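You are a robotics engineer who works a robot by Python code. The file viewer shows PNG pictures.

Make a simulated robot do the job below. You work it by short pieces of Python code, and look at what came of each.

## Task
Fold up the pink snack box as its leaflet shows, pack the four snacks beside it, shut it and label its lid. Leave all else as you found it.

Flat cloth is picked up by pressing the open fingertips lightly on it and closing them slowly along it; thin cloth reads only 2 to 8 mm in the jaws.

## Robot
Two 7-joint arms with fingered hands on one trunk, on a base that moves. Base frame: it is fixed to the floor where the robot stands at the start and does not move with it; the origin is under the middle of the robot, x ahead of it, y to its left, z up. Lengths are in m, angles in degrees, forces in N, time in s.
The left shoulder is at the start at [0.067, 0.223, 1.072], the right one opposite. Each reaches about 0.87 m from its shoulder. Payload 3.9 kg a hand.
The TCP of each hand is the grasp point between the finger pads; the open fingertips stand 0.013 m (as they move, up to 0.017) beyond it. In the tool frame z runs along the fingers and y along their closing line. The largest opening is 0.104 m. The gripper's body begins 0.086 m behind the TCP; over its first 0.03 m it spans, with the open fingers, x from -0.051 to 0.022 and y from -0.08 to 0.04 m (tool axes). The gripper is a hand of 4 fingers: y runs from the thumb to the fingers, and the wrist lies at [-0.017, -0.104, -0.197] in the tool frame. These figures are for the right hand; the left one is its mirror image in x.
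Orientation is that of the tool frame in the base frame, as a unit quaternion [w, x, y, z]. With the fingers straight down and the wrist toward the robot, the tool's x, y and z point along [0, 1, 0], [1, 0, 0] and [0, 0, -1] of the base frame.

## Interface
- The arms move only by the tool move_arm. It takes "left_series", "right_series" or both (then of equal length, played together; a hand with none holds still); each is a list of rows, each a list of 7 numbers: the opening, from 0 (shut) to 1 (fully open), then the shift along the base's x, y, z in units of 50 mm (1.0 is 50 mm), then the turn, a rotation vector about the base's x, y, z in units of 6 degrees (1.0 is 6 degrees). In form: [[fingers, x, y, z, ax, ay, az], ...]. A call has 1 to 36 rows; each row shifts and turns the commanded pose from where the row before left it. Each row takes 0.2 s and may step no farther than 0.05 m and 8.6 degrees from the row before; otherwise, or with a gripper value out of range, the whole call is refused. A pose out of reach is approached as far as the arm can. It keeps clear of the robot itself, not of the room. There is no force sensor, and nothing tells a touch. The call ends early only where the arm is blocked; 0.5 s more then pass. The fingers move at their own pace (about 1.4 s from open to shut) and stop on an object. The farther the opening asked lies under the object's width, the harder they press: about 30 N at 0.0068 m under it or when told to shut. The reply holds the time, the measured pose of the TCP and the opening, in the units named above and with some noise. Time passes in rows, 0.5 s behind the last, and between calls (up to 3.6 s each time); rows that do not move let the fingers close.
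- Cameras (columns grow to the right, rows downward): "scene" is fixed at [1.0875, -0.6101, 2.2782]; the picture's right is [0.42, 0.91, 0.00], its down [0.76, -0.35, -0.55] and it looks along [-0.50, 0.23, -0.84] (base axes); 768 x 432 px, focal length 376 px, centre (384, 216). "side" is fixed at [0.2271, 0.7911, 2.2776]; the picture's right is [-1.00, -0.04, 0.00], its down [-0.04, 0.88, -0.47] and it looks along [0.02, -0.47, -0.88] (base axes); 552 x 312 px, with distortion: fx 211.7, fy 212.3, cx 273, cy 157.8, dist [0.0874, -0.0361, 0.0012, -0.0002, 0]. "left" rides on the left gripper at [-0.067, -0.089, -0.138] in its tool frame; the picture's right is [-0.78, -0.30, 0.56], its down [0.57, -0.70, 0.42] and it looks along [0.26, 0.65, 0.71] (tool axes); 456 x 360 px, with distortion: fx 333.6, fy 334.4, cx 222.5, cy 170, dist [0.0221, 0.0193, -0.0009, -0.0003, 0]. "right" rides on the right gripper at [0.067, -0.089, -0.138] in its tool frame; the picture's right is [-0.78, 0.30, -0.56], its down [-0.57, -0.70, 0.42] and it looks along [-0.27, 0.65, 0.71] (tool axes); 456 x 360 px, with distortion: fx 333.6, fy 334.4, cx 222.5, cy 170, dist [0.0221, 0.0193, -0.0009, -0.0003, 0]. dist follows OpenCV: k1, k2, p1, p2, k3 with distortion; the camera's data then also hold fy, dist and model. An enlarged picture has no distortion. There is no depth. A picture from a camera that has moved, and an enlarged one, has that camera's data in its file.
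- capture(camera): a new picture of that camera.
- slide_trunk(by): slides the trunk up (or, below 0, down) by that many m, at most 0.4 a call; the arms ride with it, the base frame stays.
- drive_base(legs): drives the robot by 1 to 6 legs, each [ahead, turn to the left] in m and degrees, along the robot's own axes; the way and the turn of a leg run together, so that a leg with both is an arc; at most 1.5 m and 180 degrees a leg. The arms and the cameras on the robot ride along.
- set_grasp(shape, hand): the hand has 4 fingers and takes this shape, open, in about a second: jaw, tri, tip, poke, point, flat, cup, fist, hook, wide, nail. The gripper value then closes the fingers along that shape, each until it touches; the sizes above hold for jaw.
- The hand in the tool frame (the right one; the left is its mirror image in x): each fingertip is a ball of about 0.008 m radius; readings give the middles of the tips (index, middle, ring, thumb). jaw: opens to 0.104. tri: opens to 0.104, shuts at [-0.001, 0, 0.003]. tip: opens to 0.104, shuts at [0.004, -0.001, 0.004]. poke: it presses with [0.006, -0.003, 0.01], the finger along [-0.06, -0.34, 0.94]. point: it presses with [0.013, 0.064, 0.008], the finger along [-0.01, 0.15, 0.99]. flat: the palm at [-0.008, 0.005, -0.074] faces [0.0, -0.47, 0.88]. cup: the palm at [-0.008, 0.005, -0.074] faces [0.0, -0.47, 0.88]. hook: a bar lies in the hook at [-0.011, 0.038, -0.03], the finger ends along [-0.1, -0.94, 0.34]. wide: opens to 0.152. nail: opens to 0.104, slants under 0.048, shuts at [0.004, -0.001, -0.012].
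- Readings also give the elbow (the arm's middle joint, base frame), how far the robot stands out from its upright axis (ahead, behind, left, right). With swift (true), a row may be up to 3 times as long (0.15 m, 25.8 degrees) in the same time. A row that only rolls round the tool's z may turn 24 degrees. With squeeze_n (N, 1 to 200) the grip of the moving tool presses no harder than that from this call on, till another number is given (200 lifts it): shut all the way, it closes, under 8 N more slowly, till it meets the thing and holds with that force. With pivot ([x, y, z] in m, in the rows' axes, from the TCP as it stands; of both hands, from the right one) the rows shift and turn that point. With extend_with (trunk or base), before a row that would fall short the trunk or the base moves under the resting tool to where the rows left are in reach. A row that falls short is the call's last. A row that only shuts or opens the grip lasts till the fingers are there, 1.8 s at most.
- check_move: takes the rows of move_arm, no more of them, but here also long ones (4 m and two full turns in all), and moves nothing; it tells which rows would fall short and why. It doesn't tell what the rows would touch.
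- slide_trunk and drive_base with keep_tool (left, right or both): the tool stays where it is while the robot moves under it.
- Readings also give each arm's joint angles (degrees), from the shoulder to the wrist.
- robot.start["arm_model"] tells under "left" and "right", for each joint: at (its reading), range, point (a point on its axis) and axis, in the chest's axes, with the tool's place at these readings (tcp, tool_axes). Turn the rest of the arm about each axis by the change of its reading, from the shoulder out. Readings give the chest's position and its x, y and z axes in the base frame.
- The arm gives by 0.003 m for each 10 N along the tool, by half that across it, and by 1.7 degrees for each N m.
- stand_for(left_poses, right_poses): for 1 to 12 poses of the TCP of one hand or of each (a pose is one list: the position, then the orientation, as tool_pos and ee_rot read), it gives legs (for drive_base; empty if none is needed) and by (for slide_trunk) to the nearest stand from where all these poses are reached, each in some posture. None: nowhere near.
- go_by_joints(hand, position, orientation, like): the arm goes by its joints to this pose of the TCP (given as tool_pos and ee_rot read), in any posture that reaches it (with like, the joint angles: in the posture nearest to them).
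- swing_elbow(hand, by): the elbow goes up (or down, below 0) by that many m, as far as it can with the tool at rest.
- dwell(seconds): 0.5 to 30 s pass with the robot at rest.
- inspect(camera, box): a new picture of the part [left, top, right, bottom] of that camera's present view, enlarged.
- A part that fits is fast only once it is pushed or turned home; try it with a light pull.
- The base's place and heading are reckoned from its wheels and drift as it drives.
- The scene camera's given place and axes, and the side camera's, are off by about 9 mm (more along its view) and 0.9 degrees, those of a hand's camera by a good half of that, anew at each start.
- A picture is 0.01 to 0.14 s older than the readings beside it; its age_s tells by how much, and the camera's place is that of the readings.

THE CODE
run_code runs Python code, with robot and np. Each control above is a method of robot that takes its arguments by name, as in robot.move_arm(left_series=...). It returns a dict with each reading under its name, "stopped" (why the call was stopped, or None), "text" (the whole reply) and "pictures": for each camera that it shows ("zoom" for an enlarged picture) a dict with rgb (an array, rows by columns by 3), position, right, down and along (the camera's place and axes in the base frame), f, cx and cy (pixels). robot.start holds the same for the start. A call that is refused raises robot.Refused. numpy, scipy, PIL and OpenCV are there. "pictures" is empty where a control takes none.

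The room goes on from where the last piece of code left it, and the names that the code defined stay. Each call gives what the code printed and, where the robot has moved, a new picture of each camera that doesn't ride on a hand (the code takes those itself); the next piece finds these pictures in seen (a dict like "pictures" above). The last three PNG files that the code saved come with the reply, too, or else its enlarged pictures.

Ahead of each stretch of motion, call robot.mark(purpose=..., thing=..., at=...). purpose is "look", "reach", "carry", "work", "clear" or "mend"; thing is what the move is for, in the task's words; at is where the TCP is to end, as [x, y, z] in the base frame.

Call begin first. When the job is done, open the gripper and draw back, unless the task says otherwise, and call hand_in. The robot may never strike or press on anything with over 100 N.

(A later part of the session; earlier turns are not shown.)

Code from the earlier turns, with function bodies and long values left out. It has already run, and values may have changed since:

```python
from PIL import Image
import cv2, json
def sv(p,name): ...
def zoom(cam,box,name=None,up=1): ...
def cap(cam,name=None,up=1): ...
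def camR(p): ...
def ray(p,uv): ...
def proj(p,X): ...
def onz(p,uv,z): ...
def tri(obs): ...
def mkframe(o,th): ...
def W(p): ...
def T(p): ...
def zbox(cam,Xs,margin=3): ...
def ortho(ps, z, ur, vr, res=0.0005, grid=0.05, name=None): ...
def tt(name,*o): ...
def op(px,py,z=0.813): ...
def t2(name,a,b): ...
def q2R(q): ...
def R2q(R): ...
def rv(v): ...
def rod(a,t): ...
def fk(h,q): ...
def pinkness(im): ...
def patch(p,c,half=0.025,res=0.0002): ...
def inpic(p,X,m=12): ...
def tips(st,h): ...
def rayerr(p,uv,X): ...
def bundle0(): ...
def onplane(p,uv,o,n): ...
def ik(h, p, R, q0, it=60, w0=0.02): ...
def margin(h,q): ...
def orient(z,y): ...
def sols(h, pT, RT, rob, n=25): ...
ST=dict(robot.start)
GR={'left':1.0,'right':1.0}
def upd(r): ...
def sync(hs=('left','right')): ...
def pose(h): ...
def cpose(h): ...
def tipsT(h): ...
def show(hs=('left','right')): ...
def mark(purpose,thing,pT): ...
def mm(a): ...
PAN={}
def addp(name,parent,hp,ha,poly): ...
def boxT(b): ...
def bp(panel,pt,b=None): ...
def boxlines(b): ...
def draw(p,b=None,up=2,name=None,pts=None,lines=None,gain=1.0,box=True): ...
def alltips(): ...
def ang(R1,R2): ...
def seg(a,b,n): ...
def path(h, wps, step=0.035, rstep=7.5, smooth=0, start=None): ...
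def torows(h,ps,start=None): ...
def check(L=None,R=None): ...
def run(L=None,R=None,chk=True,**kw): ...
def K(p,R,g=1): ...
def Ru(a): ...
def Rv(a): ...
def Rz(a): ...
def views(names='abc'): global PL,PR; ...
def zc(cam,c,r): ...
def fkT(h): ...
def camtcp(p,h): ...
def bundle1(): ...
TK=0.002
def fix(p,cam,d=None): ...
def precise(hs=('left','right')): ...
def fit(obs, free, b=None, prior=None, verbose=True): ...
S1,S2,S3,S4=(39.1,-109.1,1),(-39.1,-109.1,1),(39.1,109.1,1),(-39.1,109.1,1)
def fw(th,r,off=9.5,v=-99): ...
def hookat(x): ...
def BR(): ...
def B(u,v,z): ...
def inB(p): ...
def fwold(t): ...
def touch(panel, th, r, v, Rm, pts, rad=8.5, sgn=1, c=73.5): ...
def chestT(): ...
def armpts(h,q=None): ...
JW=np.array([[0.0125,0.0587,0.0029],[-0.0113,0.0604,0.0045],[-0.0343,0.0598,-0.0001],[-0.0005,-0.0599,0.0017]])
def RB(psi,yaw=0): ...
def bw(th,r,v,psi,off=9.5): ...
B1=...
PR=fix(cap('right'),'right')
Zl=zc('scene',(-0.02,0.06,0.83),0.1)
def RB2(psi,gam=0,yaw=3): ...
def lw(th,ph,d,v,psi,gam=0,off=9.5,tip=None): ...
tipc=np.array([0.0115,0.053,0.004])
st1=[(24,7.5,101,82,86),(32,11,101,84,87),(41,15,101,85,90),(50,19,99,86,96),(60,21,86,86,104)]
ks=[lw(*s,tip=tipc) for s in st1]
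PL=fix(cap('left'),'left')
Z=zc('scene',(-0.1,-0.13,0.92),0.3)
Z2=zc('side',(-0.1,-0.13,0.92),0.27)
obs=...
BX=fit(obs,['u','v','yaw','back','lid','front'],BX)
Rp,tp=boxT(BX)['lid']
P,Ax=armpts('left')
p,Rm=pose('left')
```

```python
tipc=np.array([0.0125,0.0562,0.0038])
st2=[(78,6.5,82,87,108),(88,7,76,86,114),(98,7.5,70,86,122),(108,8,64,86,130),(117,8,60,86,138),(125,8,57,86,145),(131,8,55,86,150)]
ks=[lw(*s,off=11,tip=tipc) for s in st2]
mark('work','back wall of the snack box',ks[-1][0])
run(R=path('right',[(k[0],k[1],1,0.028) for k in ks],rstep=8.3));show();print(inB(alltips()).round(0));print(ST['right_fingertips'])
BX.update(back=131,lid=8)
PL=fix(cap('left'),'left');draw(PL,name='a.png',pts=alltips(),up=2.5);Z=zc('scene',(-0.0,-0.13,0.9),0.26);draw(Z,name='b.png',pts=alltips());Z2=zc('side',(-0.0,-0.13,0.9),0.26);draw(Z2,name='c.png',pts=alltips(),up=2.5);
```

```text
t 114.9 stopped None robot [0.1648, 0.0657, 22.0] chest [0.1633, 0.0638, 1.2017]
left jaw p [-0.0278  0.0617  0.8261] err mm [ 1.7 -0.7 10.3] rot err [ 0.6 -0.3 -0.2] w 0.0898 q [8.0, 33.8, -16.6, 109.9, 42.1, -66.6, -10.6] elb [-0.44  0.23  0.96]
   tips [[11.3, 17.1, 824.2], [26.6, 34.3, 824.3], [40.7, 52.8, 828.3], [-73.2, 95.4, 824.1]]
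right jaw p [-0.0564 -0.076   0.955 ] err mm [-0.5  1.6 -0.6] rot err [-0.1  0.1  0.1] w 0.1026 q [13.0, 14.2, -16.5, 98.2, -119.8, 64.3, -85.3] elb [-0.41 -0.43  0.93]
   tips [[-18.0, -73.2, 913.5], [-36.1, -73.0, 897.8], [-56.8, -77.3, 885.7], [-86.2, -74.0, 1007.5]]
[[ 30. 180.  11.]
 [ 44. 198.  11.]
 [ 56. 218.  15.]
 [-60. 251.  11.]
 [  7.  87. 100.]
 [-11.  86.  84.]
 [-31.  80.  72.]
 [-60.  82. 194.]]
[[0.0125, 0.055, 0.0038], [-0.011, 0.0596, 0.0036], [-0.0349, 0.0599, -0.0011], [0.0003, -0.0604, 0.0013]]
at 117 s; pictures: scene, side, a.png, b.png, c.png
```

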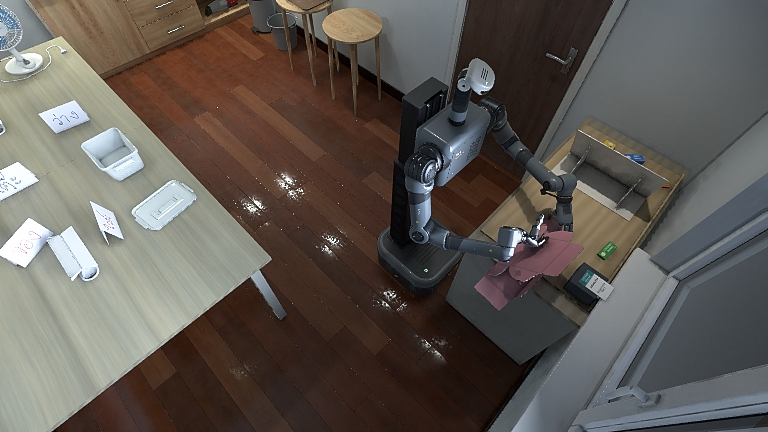

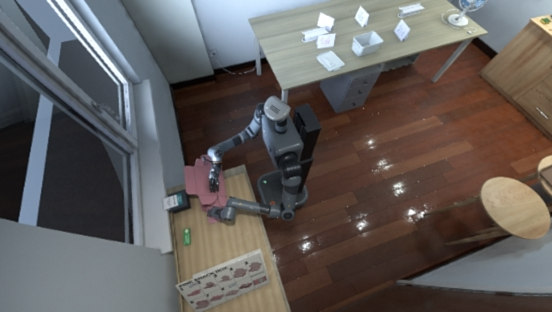

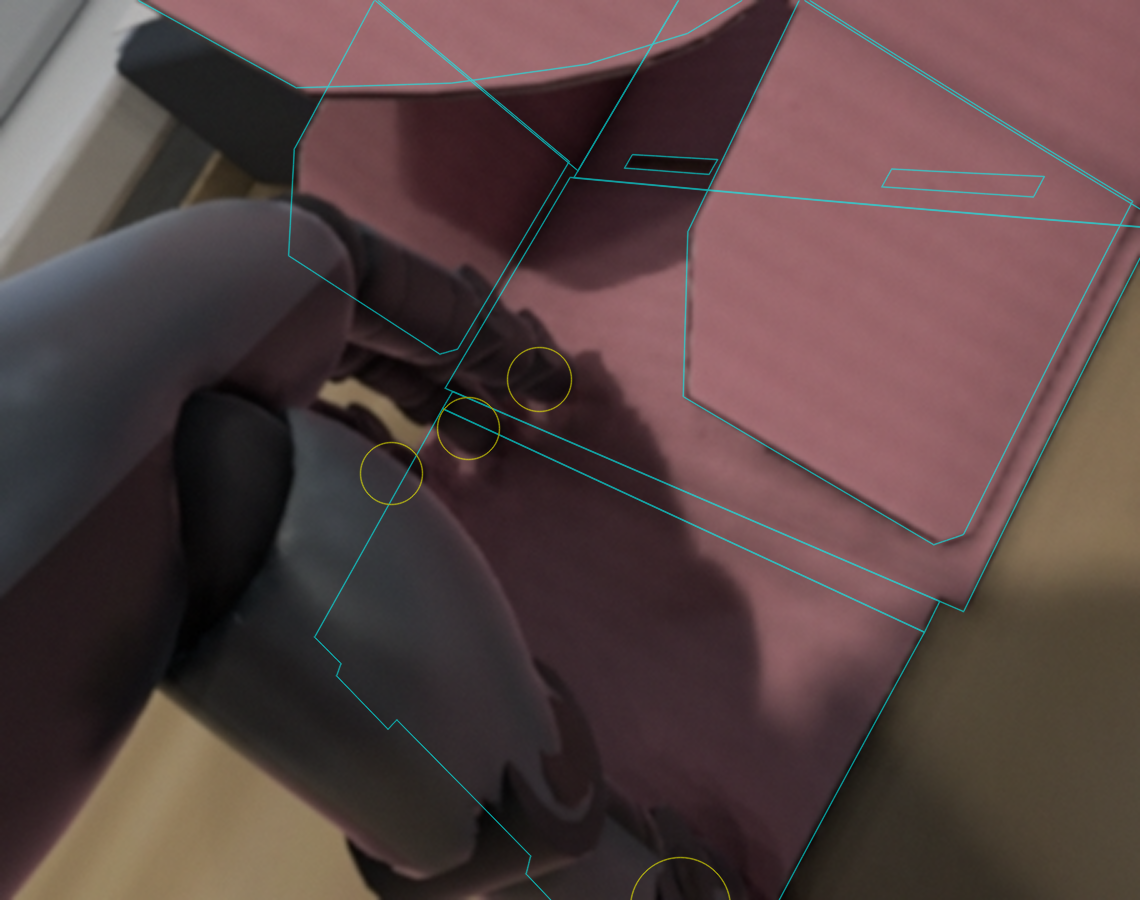

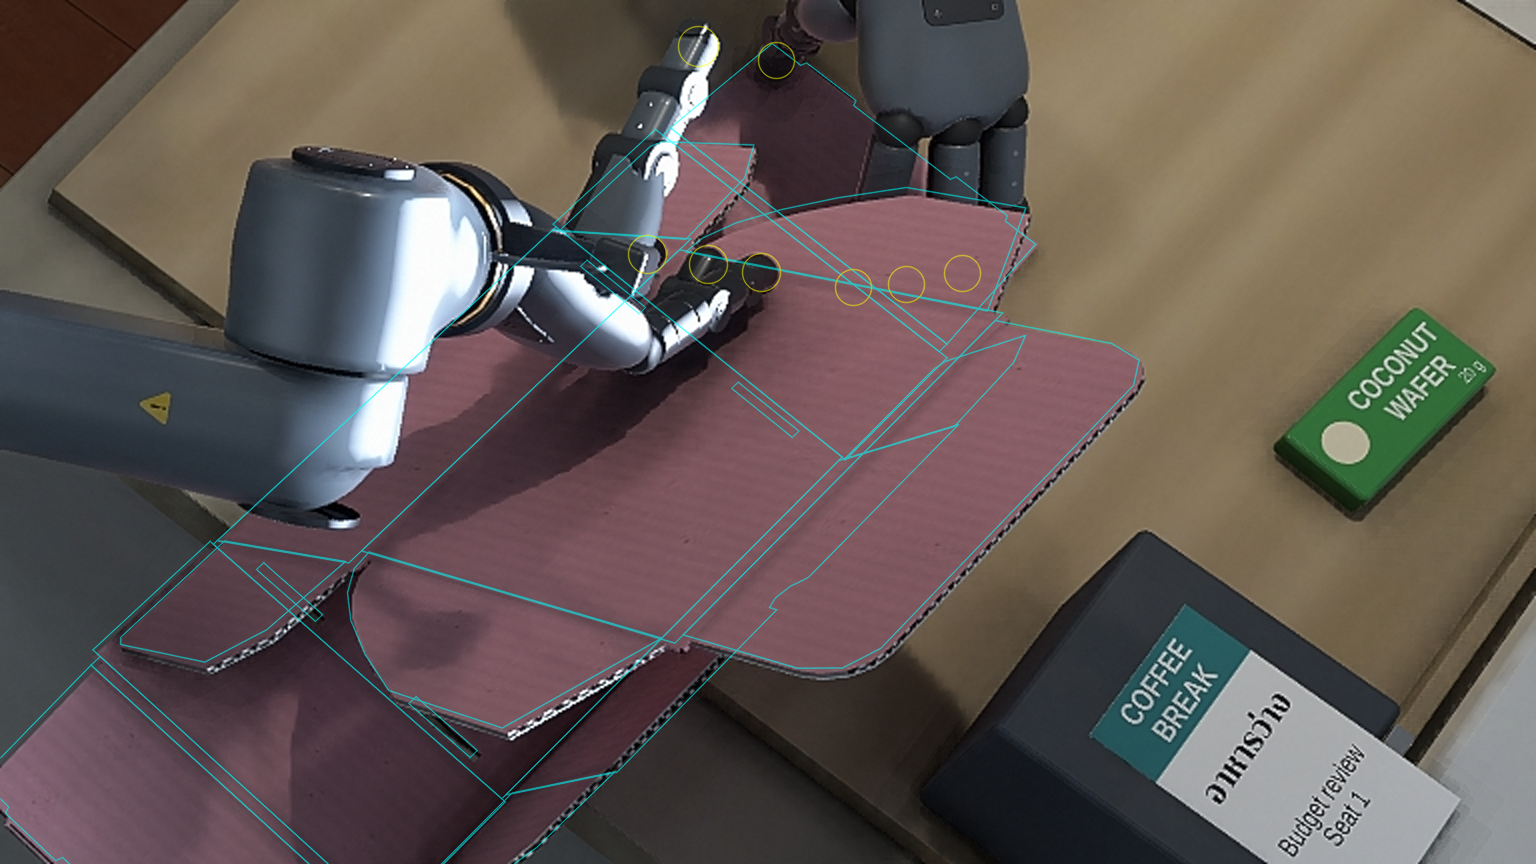

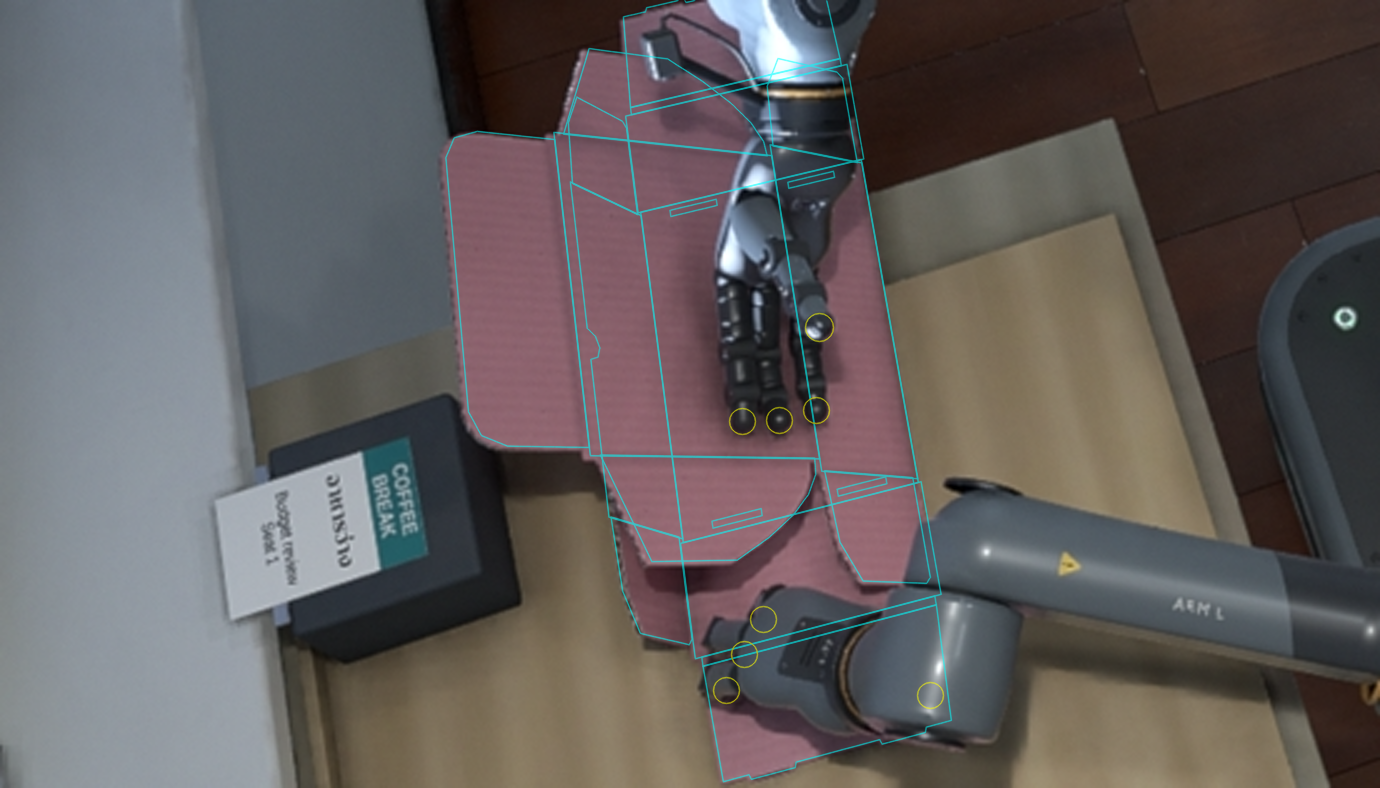

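```python
st3=[(133,8,55,86,152),(133,8,55,86,152),(122,6,55,84,144),(110,5,53,80,136),(98,4,50,72,128),(86,2,46,60,120),(74,1,40,45,112),(62,0,32,25,105)]
ks=[lw(*s,off=11,tip=tipc) for s in st3]
run(R=path('right',[(k[0],k[1],1,0.04) for k in ks],rstep=8.4));show(['right'])
BX.update(back=71,lid=1)
Z=zc('scene',(-0.06,-0.15,0.92),0.27);draw(Z,name='b.png',pts=alltips());Z2=zc('side',(-0.06,-0.15,0.9),0.26);draw(Z2,name='c.png',pts=alltips(),up=2.5);
```

```text
t 121.8 stopped None robot [0.1648, 0.0657, 22.0] chest [0.1634, 0.064, 1.2018]
right jaw p [-0.2215 -0.1279  0.9024] err mm [-1.5 -0.7 -1.3] rot err [-0.   0.1 -0.2] w 0.1025 q [7.1, 60.6, -58.7, 117.2, -117.9, -14.6, -101.5] elb [-0.46 -0.61  1.04]
   tips [[-165.1, -125.6, 900.1], [-166.8, -125.8, 876.2], [-172.9, -130.3, 853.1], [-279.7, -125.1, 918.4]]
at 123 s; pictures: scene, side, b.png, c.png
```

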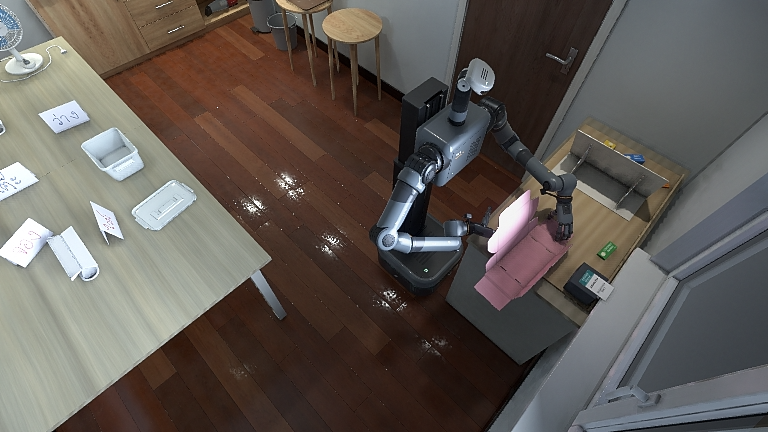

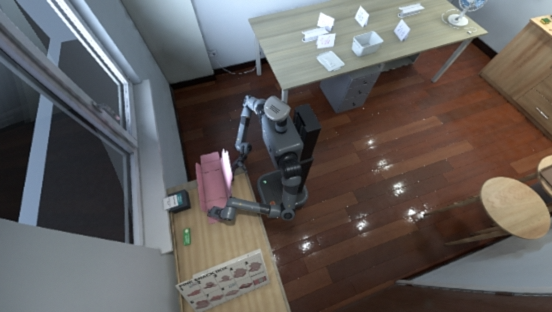

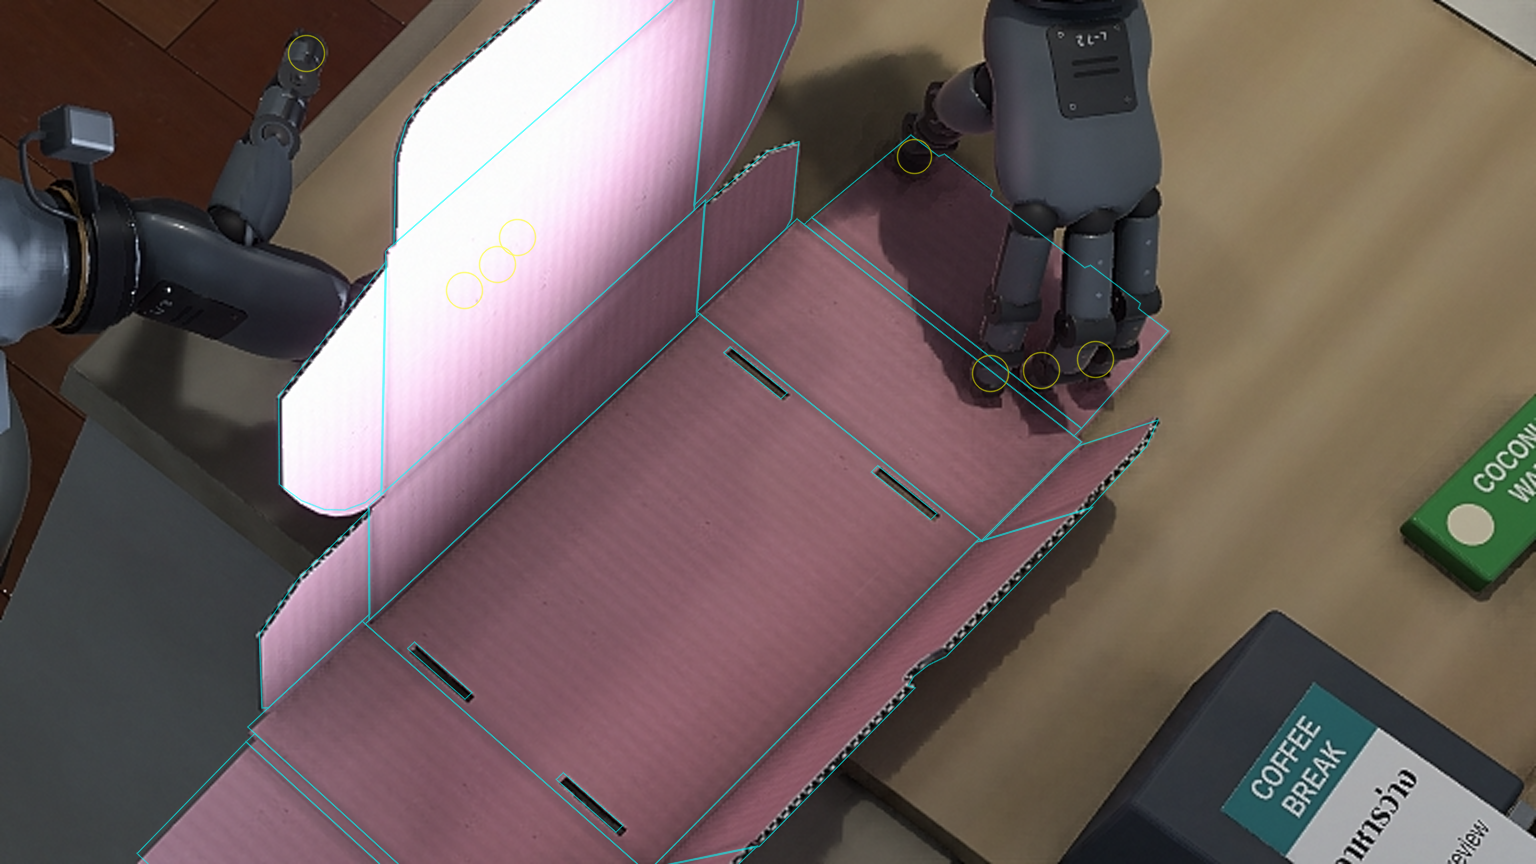

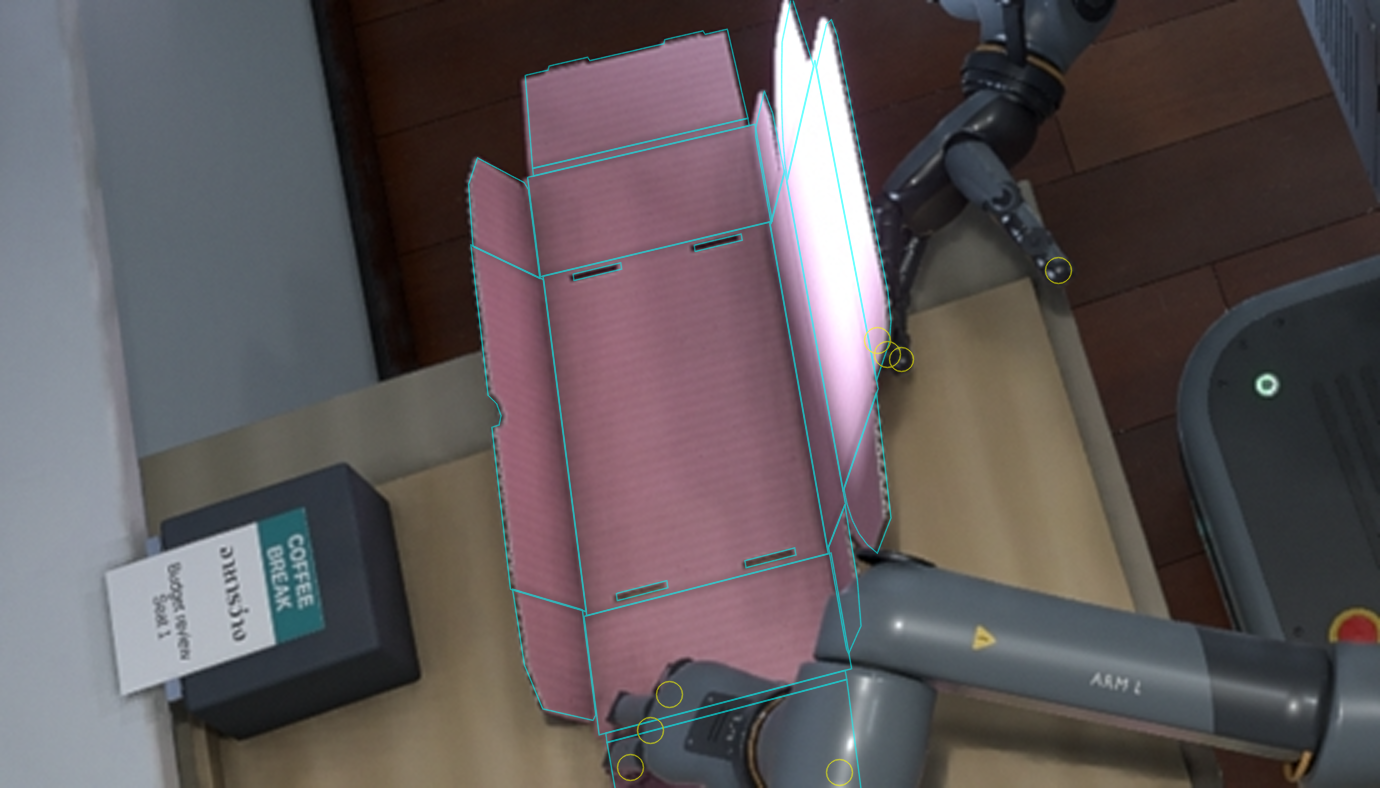

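```python
BX.update(u=-0.0325,v=-0.1602,yaw=-4.5,back=71,lid=0.5,front=71)
JS=np.array([[0.007,0.008,0.004],[-0.011,0.008,0.004],[-0.03,0.008,0],[0,-0.009,0.003]])
def jtips(g):
    t=JS+(JW-JS)*g;return t
MCP=np.array([[0.0175,0.028,-0.080],[-0.0105,0.032,-0.083],[-0.037,0.027,-0.080],[-0.002,-0.020,-0.071]])
LEN=[(0.051,0.0235,0.0150),(0.054,0.026,0.016),(0.049,0.0235,0.015),(0.046,0.0235,0.0135)]
def finger(i,tip):
    d=tip-MCP[i];D=np.linalg.norm(d);e=d/D;side=np.array([0,1.,0])*(1 if i<3 else -1);n=side-e*(side@e);n/=np.linalg.norm(n);l=LEN[i]
    lo,hi=0,1.6
    for _ in range(20):
        a=(lo+hi)/2;z=l[0]+l[1]*np.exp(-1j*a)+l[2]*np.exp(-1.7j*a)
        if abs(z)>D: lo=a
        else: hi=a
    r=np.conj(z)/abs(z)*min(1e9,D/abs(z));J=[0,l[0]*r,(l[0]+l[1]*np.exp(-1j*a))*r,z*r]
    return np.array([MCP[i]+e*np.real(j)+n*np.imag(j) for j in J])
from functools import lru_cache
@lru_cache(None)
def hmodel(h,g):
    t=jtips(g);S=[];N=[]
    for i,nm in enumerate(('idx','mid','ring','thumb')):
        J=finger(i,t[i]);rad=(0.0105,0.010,0.009,0.008) if i<3 else (0.013,0.011,0.0095,0.008)
        for k in range(3):
            for s in ((0,0.25,0.5,0.75) if k==0 else (0,0.5)):
                rr=rad[k]+(rad[k+1]-rad[k])*s+(0.003 if i==3 and k==0 and s in(0.25,0.5) else 0)
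                S.append(np.r_[J[k]+(J[k+1]-J[k])*s,rr]);N.append(nm+str(k))
        S.append(np.r_[t[i],0.008]);N.append(nm+'tip')
    for s in (0.12,0.35,0.6,0.85):
        c=np.array([0,0.030,-0.082])*(1-s)+np.array([0,-0.058,-0.136])*s;hw=0.024*(1-s)+0.016*s
        for x in(-1,0,1): S.append(np.r_[c+[-0.012-0.005*s+x*hw,0,0],0.015+0.004*s]);N.append('palm')
    ax=np.array([0,0.6018,0.7986]);fl=np.array([-0.0168,-0.0714,-0.1526]);e2=np.array([0,0.7986,-0.6018])
    for a in np.arange(8)*np.pi/4: S.append(np.r_[fl+0.004*ax+0.028*(np.cos(a)*np.array([1,0,0])+np.sin(a)*e2),0.014]);N.append('flange')
    S.append([-0.0168,-0.1045,-0.1965,0.05]);N.append('wrist');S.append([-0.0168,-0.12,-0.217,0.045]);N.append('wrist')
    S.append([0.071,-0.097,-0.153,0.021]);N.append('cam');S.append([0.045,-0.088,-0.157,0.009]);N.append('cam')
    S=np.array(S)
    if h=='left': S[:,0]*=-1
    return S,N
def hs(h,p,R,g):
    S,N=hmodel(h,round(float(g),2));return p+S[:,:3]@R.T,S[:,3],N
from matplotlib.path import Path as MPath
def polyd(P,poly):
    a=poly[:,:2];b=np.roll(a,-1,0);d=P[:,None,:2]-a;e=b-a;t=np.clip((d*e).sum(-1)/(e*e).sum(-1),0,1)
    dd=np.linalg.norm(d-t[...,None]*e,axis=-1).min(1);dd[MPath(a).contains_points(P[:,:2])]=0
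    return np.hypot(dd,P[:,2])
ENV={'board':([-0.263,-0.177,0.79],[0.27,0.80,0.8125]),'cab':([-0.28,-0.25,0],[0.295,0.88,0.8005]),'printer':([0.149,-0.165,0.8],[0.268,-0.044,0.886]),'sill':([0.281,-1.5,0.835],[0.6,0.19,0.865]),'rail':([0.266,-0.177,0.8],[0.28,0.8,0.845]),
'leaf':([-0.217,0.393,0.8],[0.208,0.47,1.078]),'rib1':([-0.14,0.357,0.8],[-0.125,0.40,0.88]),'rib2':([0.115,0.357,0.8],[0.13,0.40,0.88]),'rib1b':([-0.14,0.375,0.8],[-0.125,0.40,0.97]),'rib2b':([0.115,0.375,0.8],[0.13,0.40,0.97]),'wafer':([0.172,0.074,0.8],[0.23,0.18,0.83])}
def clear(h,k,b=None,thr=6,extra=None):
    C,r,N=hs(h,*k);out=[]
    Tr=boxT(b or BX)
    for n in PAN:
        R,t=Tr[n];d=polyd((C-t)@R,PAN[n][3])-r-TK/2;i=d.argmin()
        if d[i]*1000<thr: out.append('%s/%s %.0f'%(n,N[i],d[i]*1000))
    for n,(lo,hi) in ENV.items():
        q=np.maximum(np.array(lo)-C,C-np.array(hi));d=np.linalg.norm(np.maximum(q,0),axis=1)+np.minimum(q.max(1),0)-r;i=d.argmin()
        if d[i]*1000<thr+4: out.append('%s/%s %.0f'%(n.upper(),N[i],d[i]*1000))
    if extra is not None:
        C2,r2,N2=hs('left' if h=='right' else 'right',*extra);d=np.linalg.norm(C[:,None]-C2,axis=-1)-r[:,None]-r2;i,j=np.unravel_index(d.argmin(),d.shape)
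        if d[i,j]<0.025: out.append('OTHER %s/%s %.0f'%(N[i],N2[j],d[i,j]*1000))
    return out
def drawh(p,name,up=2,b=None):
    im=draw(p,b,up=up)
    for h in('left','right'):
        C,r,N=hs(h,*pose(h),GR[h]);uv=(proj(p,W(C))+0.5)*up-0.5;d=(W(C)-p['position'])@np.array(p['along'])
        for a,rr,dd in zip(uv,r,d):
            if dd>0.05 and np.abs(a).max()<5000: cv2.circle(im,tuple(np.round(a).astype(int)),int(rr*p['f']*up/dd),(255,255,0),1,cv2.LINE_AA)
    Image.fromarray(im).save(name)
drawh(zc('side',(-0.26,-0.22,0.9),0.15),'a.png',2.5);drawh(zc('scene',(-0.05,0.09,0.92),0.15),'b.png')
print(clear('right',(*pose('right'),1),thr=20))
```

```text
Traceback (most recent call last):
  File "code51", line 40, in <module>
    from matplotlib.path import Path as MPath
ModuleNotFoundError: No module named 'matplotlib'
at 123 s; pictures: none, as the robot has not moved
```

```python
def polyd(P,poly):
    a=poly[:,:2];b=np.roll(a,-1,0);d=P[:,None,:2]-a;e=b-a;t=np.clip((d*e).sum(-1)/(e*e).sum(-1),0,1)
    dd=np.linalg.norm(d-t[...,None]*e,axis=-1).min(1)
    x,y=P[:,None,0],P[:,None,1];cr=((a[:,1]>y)!=(b[:,1]>y))&(x<a[:,0]+(y-a[:,1])*e[:,0]/np.where(e[:,1]==0,1e-12,e[:,1]))
    dd[cr.sum(1)%2==1]=0
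    return np.hypot(dd,P[:,2])
ENV={'board':([-0.263,-0.177,0.79],[0.27,0.80,0.8125]),'cab':([-0.28,-0.25,0],[0.295,0.88,0.8005]),'printer':([0.149,-0.165,0.8],[0.268,-0.044,0.886]),'sill':([0.281,-1.5,0.835],[0.6,0.19,0.865]),'rail':([0.266,-0.177,0.8],[0.28,0.8,0.845]),
'leaf':([-0.217,0.393,0.8],[0.208,0.47,1.078]),'rib1':([-0.14,0.357,0.8],[-0.125,0.40,0.88]),'rib2':([0.115,0.357,0.8],[0.13,0.40,0.88]),'rib1b':([-0.14,0.375,0.8],[-0.125,0.40,0.97]),'rib2b':([0.115,0.375,0.8],[0.13,0.40,0.97]),'wafer':([0.172,0.074,0.8],[0.23,0.18,0.83])}
def clear(h,k,b=None,thr=6,extra=None):
    C,r,N=hs(h,*k);out=[]
    Tr=boxT(b or BX)
    for n in PAN:
        R,t=Tr[n];d=polyd((C-t)@R,PAN[n][3])-r-TK/2;i=d.argmin()
        if d[i]*1000<thr: out.append('%s/%s %.0f'%(n,N[i],d[i]*1000))
    for n,(lo,hi) in ENV.items():
        q=np.maximum(np.array(lo)-C,C-np.array(hi));d=np.linalg.norm(np.maximum(q,0),axis=1)+np.minimum(q.max(1),0)-r;i=d.argmin()
        if d[i]*1000<thr+4: out.append('%s/%s %.0f'%(n.upper(),N[i],d[i]*1000))
    if extra is not None:
        C2,r2,N2=hs('left' if h=='right' else 'right',*extra);d=np.linalg.norm(C[:,None]-C2,axis=-1)-r[:,None]-r2;i,j=np.unravel_index(d.argmin(),d.shape)
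        if d[i,j]<0.025: out.append('OTHER %s/%s %.0f'%(N[i],N2[j],d[i,j]*1000))
    return out
def drawh(p,name,up=2,b=None,box=True):
    im=draw(p,b,up=up,box=box,gain=1.4)
    for h in('left','right'):
        C,r,N=hs(h,*pose(h),GR[h]);uv=(proj(p,W(C))+0.5)*up-0.5;d=(W(C)-p['position'])@np.array(p['along'])
        for a,rr,dd in zip(uv,r,d):
            if dd>0.05 and np.abs(a).max()<5000: cv2.circle(im,tuple(np.round(a).astype(int)),int(rr*p['f']*up/dd),(255,255,0),1,cv2.LINE_AA)
    Image.fromarray(im).save(name)
drawh(zc('side',(-0.26,-0.22,0.9),0.15),'a.png',2.5,box=False);drawh(zc('scene',(-0.05,0.09,0.92),0.15),'b.png',box=False)
print(clear('right',(*pose('right'),1),thr=20))
```

```text
['lid/idx2 17']
at 126 s; pictures: a.png, b.png
```

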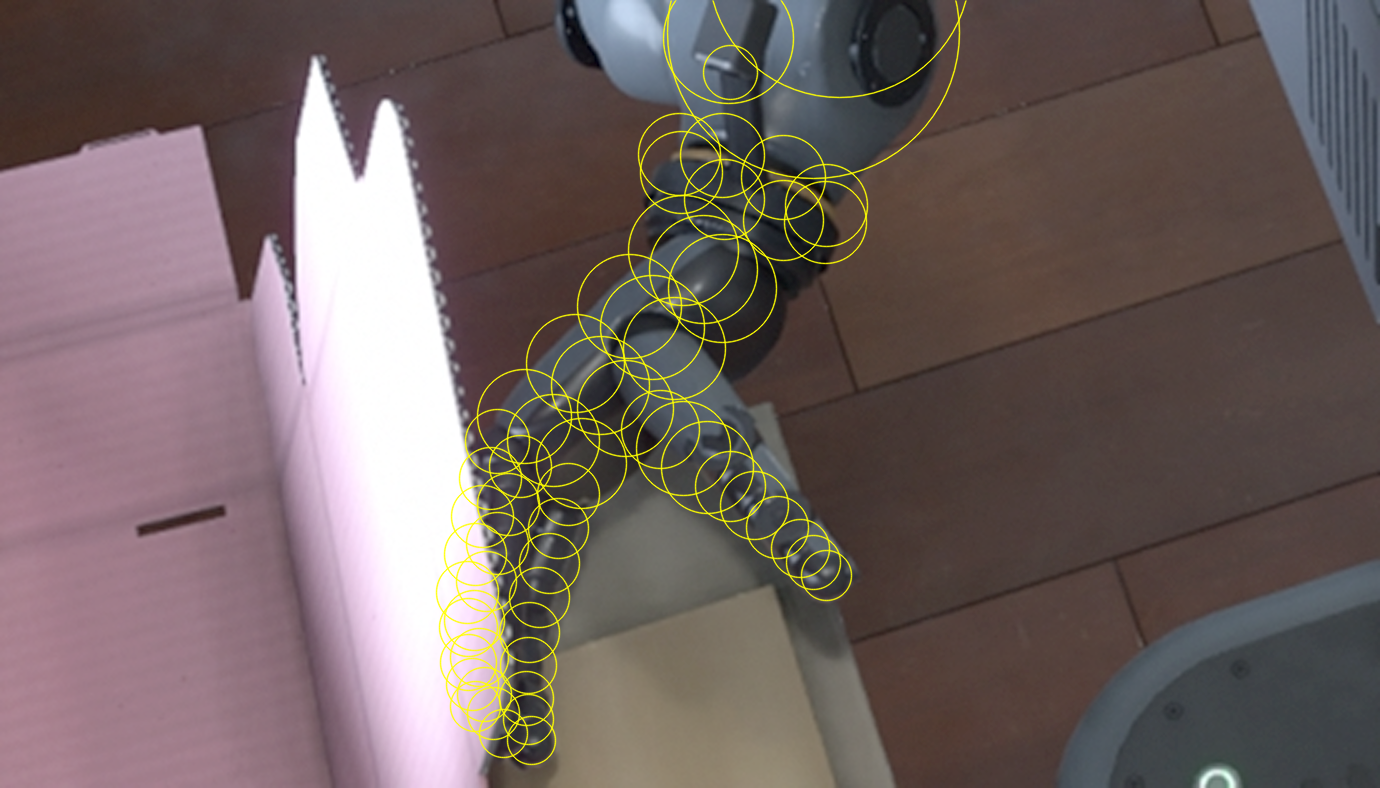

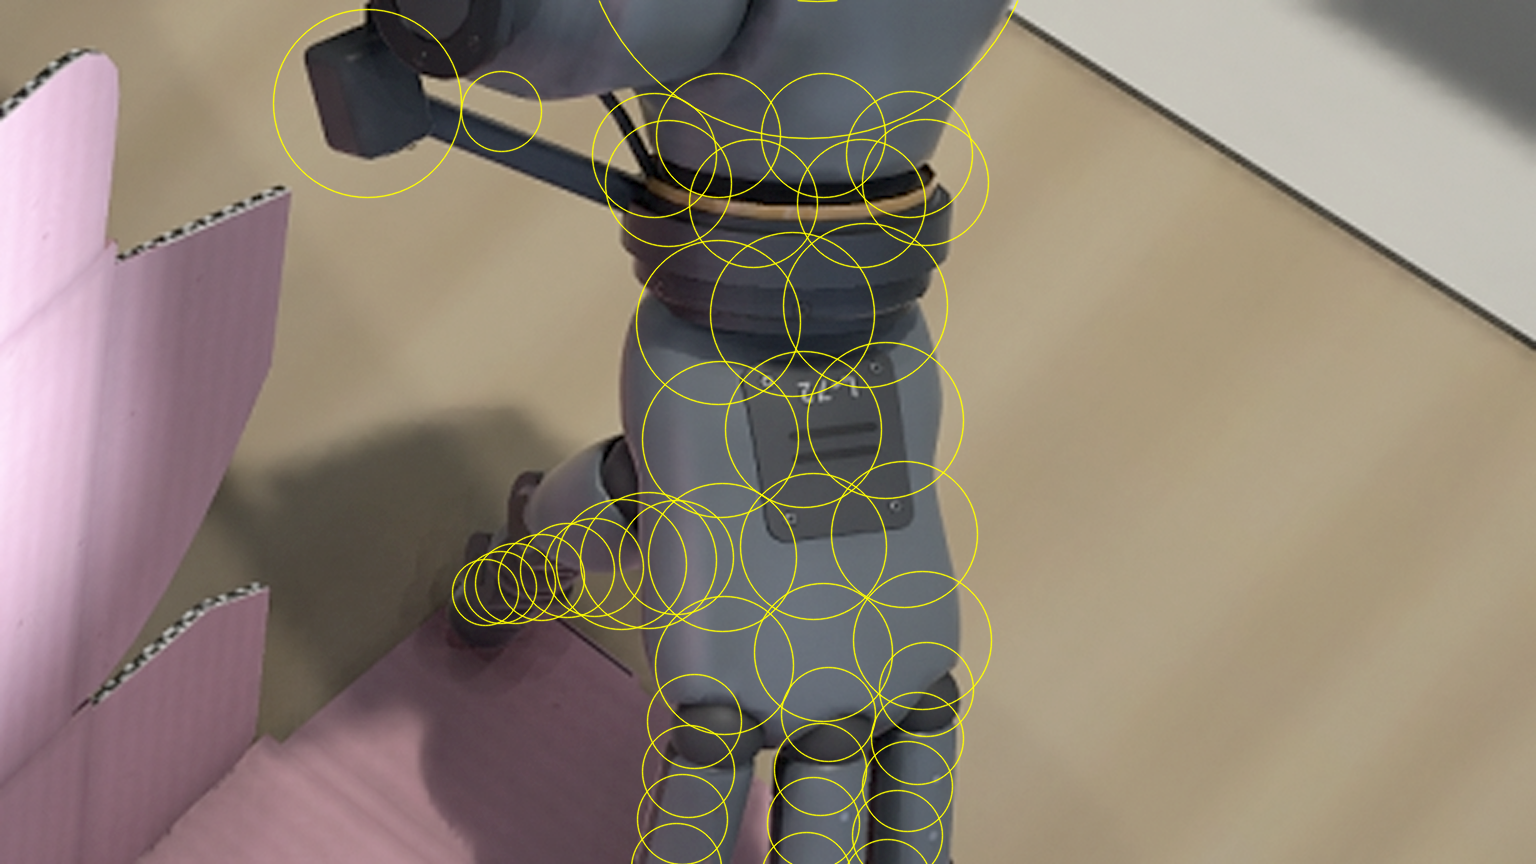

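```python
MCP[3]=[-0.002,-0.029,-0.080];LEN[3]=(0.051,0.024,0.014);hmodel.cache_clear()
def dists(h,k,b,skip=()):
    C,r,N=hs(h,*k);Tr=boxT(b);D={}
    for n in PAN:
        if n in skip: continue
        R,t=Tr[n];D[n]=(polyd((C-t)@R,PAN[n][3])-r-TK/2)*1000
    for n,(lo,hi) in ENV.items():
        q=np.maximum(np.array(lo)-C,C-np.array(hi));D[n.upper()]=(np.linalg.norm(np.maximum(q,0),axis=1)+np.minimum(q.max(1),0)-r)*1000-4
    return D,N
def htips(h,g):
    t=jtips(g).copy()
    if h=='left': t[:,0]*=-1
    return t
def HO(h,psi,gam,yaw):
    # horizontal 'handshake' attitude in the box frame, mirrored for the left hand
    Rm=Rz(yaw)@Ru(-gam)@orient((0,1,0),(np.sin(np.radians(psi)),0,np.cos(np.radians(psi))))
    if h=='left': Rm=np.diag([1,-1,1])@Rm@np.diag([-1,1,1])
    return BR()@Rm
def earpose(h,ear,phi,Rm,g,rr,d,b=None,gap=0.0):
    b=dict(b or BX);b[ear]=phi;R,t=boxT(b)[ear];su=1 if ear[1]=='f' else -1;sv=1 if ear[2]=='L' else -1
    P=(htips(h,g)[:3]@Rm.T)@R*1000;i=np.argmax(P[:,2])
    x=np.array([su*(73.5+rr)-P[0,0],sv*(112.5+d)-P[i,1],-1-8.5-gap-P[i,2]])
    return (R@x/1000+t,Rm,g),b,i
def score(h,ear,psi,gam,yaw,g,rr,d,b0=None,verbose=False):
    Rm=HO(h,psi,gam,yaw);m=99;why=''
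    for phi in (0,30,60,90,115,133):
        k,b,i=earpose(h,ear,phi,Rm,g,rr,d,b0);D,N=dists(h,k,b)
        dist=np.array([n[-1] in '2p' and not n.startswith(('thumb',)) for n in N])
        D[ear]=np.where(dist,99,D[ear]+3)
        for n,v in D.items():
            if v.min()<m: m=v.min();why='%d %s %s'%(phi,n,N[v.argmin()])
        if verbose: print(phi,i,clear(h,k,b,8))
    return m,why
import itertools
res=[]
for psi,gam,yaw,g,rr in itertools.product((70,85,100),(5,15,25,35),(-15,0,15,30),(1.0,0.6),(52,60)):
    res.append((score('right','ebR',psi,gam,yaw,g,rr,52),psi,gam,yaw,g,rr))
res.sort(key=lambda t:-t[0][0]);[print(r) for r in res[:8]]
res=[];b0=dict(BX,ebR=72)
for psi,gam,yaw,g,rr in itertools.product((85,100,115),(5,15,25,35),(-15,0,15,30),(0.2,0.4,0.6),(52,60)):
    res.append((score('right','efR',psi,gam,yaw,g,rr,52,b0),psi,gam,yaw,g,rr))
res.sort(key=lambda t:-t[0][0]);[print(r) for r in res[:8]];
```

```text
((np.float64(9.353111743369398), '30 sideR ringtip'), 85, 15, 0, 1.0, 60)
((np.float64(7.931127079049221), '0 sideR ringtip'), 70, 5, -15, 1.0, 60)
((np.float64(7.306094742655625), '133 dustR palm'), 85, 25, 0, 1.0, 60)
((np.float64(7.071068641143384), '30 sideR ring2'), 85, 5, 0, 1.0, 60)
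((np.float64(7.066443630722876), '133 dustR palm'), 85, 15, -15, 0.6, 60)
((np.float64(6.784124284468956), '0 ebR mid1'), 85, 25, 15, 1.0, 60)
((np.float64(6.307781305869958), '0 ebR idx1'), 85, 5, -15, 0.6, 60)
((np.float64(5.871962940673074), '0 ebR mid1'), 85, 25, 0, 0.6, 60)
((np.float64(12.605351774117935), '133 efR idx1'), 115, 15, 0, 0.4, 60)
((np.float64(11.945942379124803), '0 efR ring1'), 115, 25, 0, 0.4, 60)
((np.float64(11.425796698689165), '133 efR idx1'), 115, 35, 0, 0.2, 60)
((np.float64(11.050874856835168), '133 efR idx1'), 115, 25, 0, 0.2, 60)
((np.float64(10.745747950769255), '133 efR idx1'), 115, 35, 0, 0.2, 52)
((np.float64(10.71795503090614), '133 efR idx1'), 115, 15, 0, 0.2, 60)
((np.float64(10.62612045560287), '0 efR ring1'), 115, 15, -15, 0.2, 60)
((np.float64(10.398890630112824), '0 efR ring1'), 115, 35, 0, 0.4, 60)
at 126 s; pictures: none, as the robot has not moved
```

```python
Rb=HO('right',85,15,0)
eb=[earpose('right','ebR',p,Rb,1.0,57,50) for p in (-14,5,22,39,56,73,90,106,120,130,135)]
k0=eb[0][0];pre=K(k0[0]+BR()@np.array([-0.012,0.05,0.008]),Rb)
R=path('right',[(pre[0],Rb,1,0.04),(k0[0],Rb,1,0.03)],smooth=1)
for k in R: print(clear('right',k,thr=4),end=' ')
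R+=[e[0] for e in eb[1:]]
mark('work','right back ear of the snack box',R[-1][0])
run(R=R);show(['right']);BX['ebR']=130
PR=fix(cap('right'),'right');draw(PR,name='a.png',pts=alltips(),up=2.5);Z=zc('scene',(-0.06,-0.22,0.86),0.17);draw(Z,name='b.png',pts=alltips());Z2=zc('side',(-0.06,-0.2,0.86),0.2);draw(Z2,name='c.png',pts=alltips(),up=2.5);
```

```text
[] [] [] [] [] [] t 130.1 stopped None robot [0.1648, 0.0657, 22.0] chest [0.1633, 0.0637, 1.2018]
right jaw p [-0.1508 -0.2425  0.8647] err mm [-1.8  0.  -0.2] rot err [-0.1 -0.  -0.1] w 0.1037 q [15.6, 73.0, -59.0, 107.0, -135.5, -25.0, -92.6] elb [-0.44 -0.64  1.1 ]
   tips [[-92.7, -239.6, 880.5], [-90.5, -245.3, 858.2], [-88.9, -256.2, 836.5], [-210.8, -237.7, 859.5]]
at 132 s; pictures: scene, side, a.png, b.png, c.png
```

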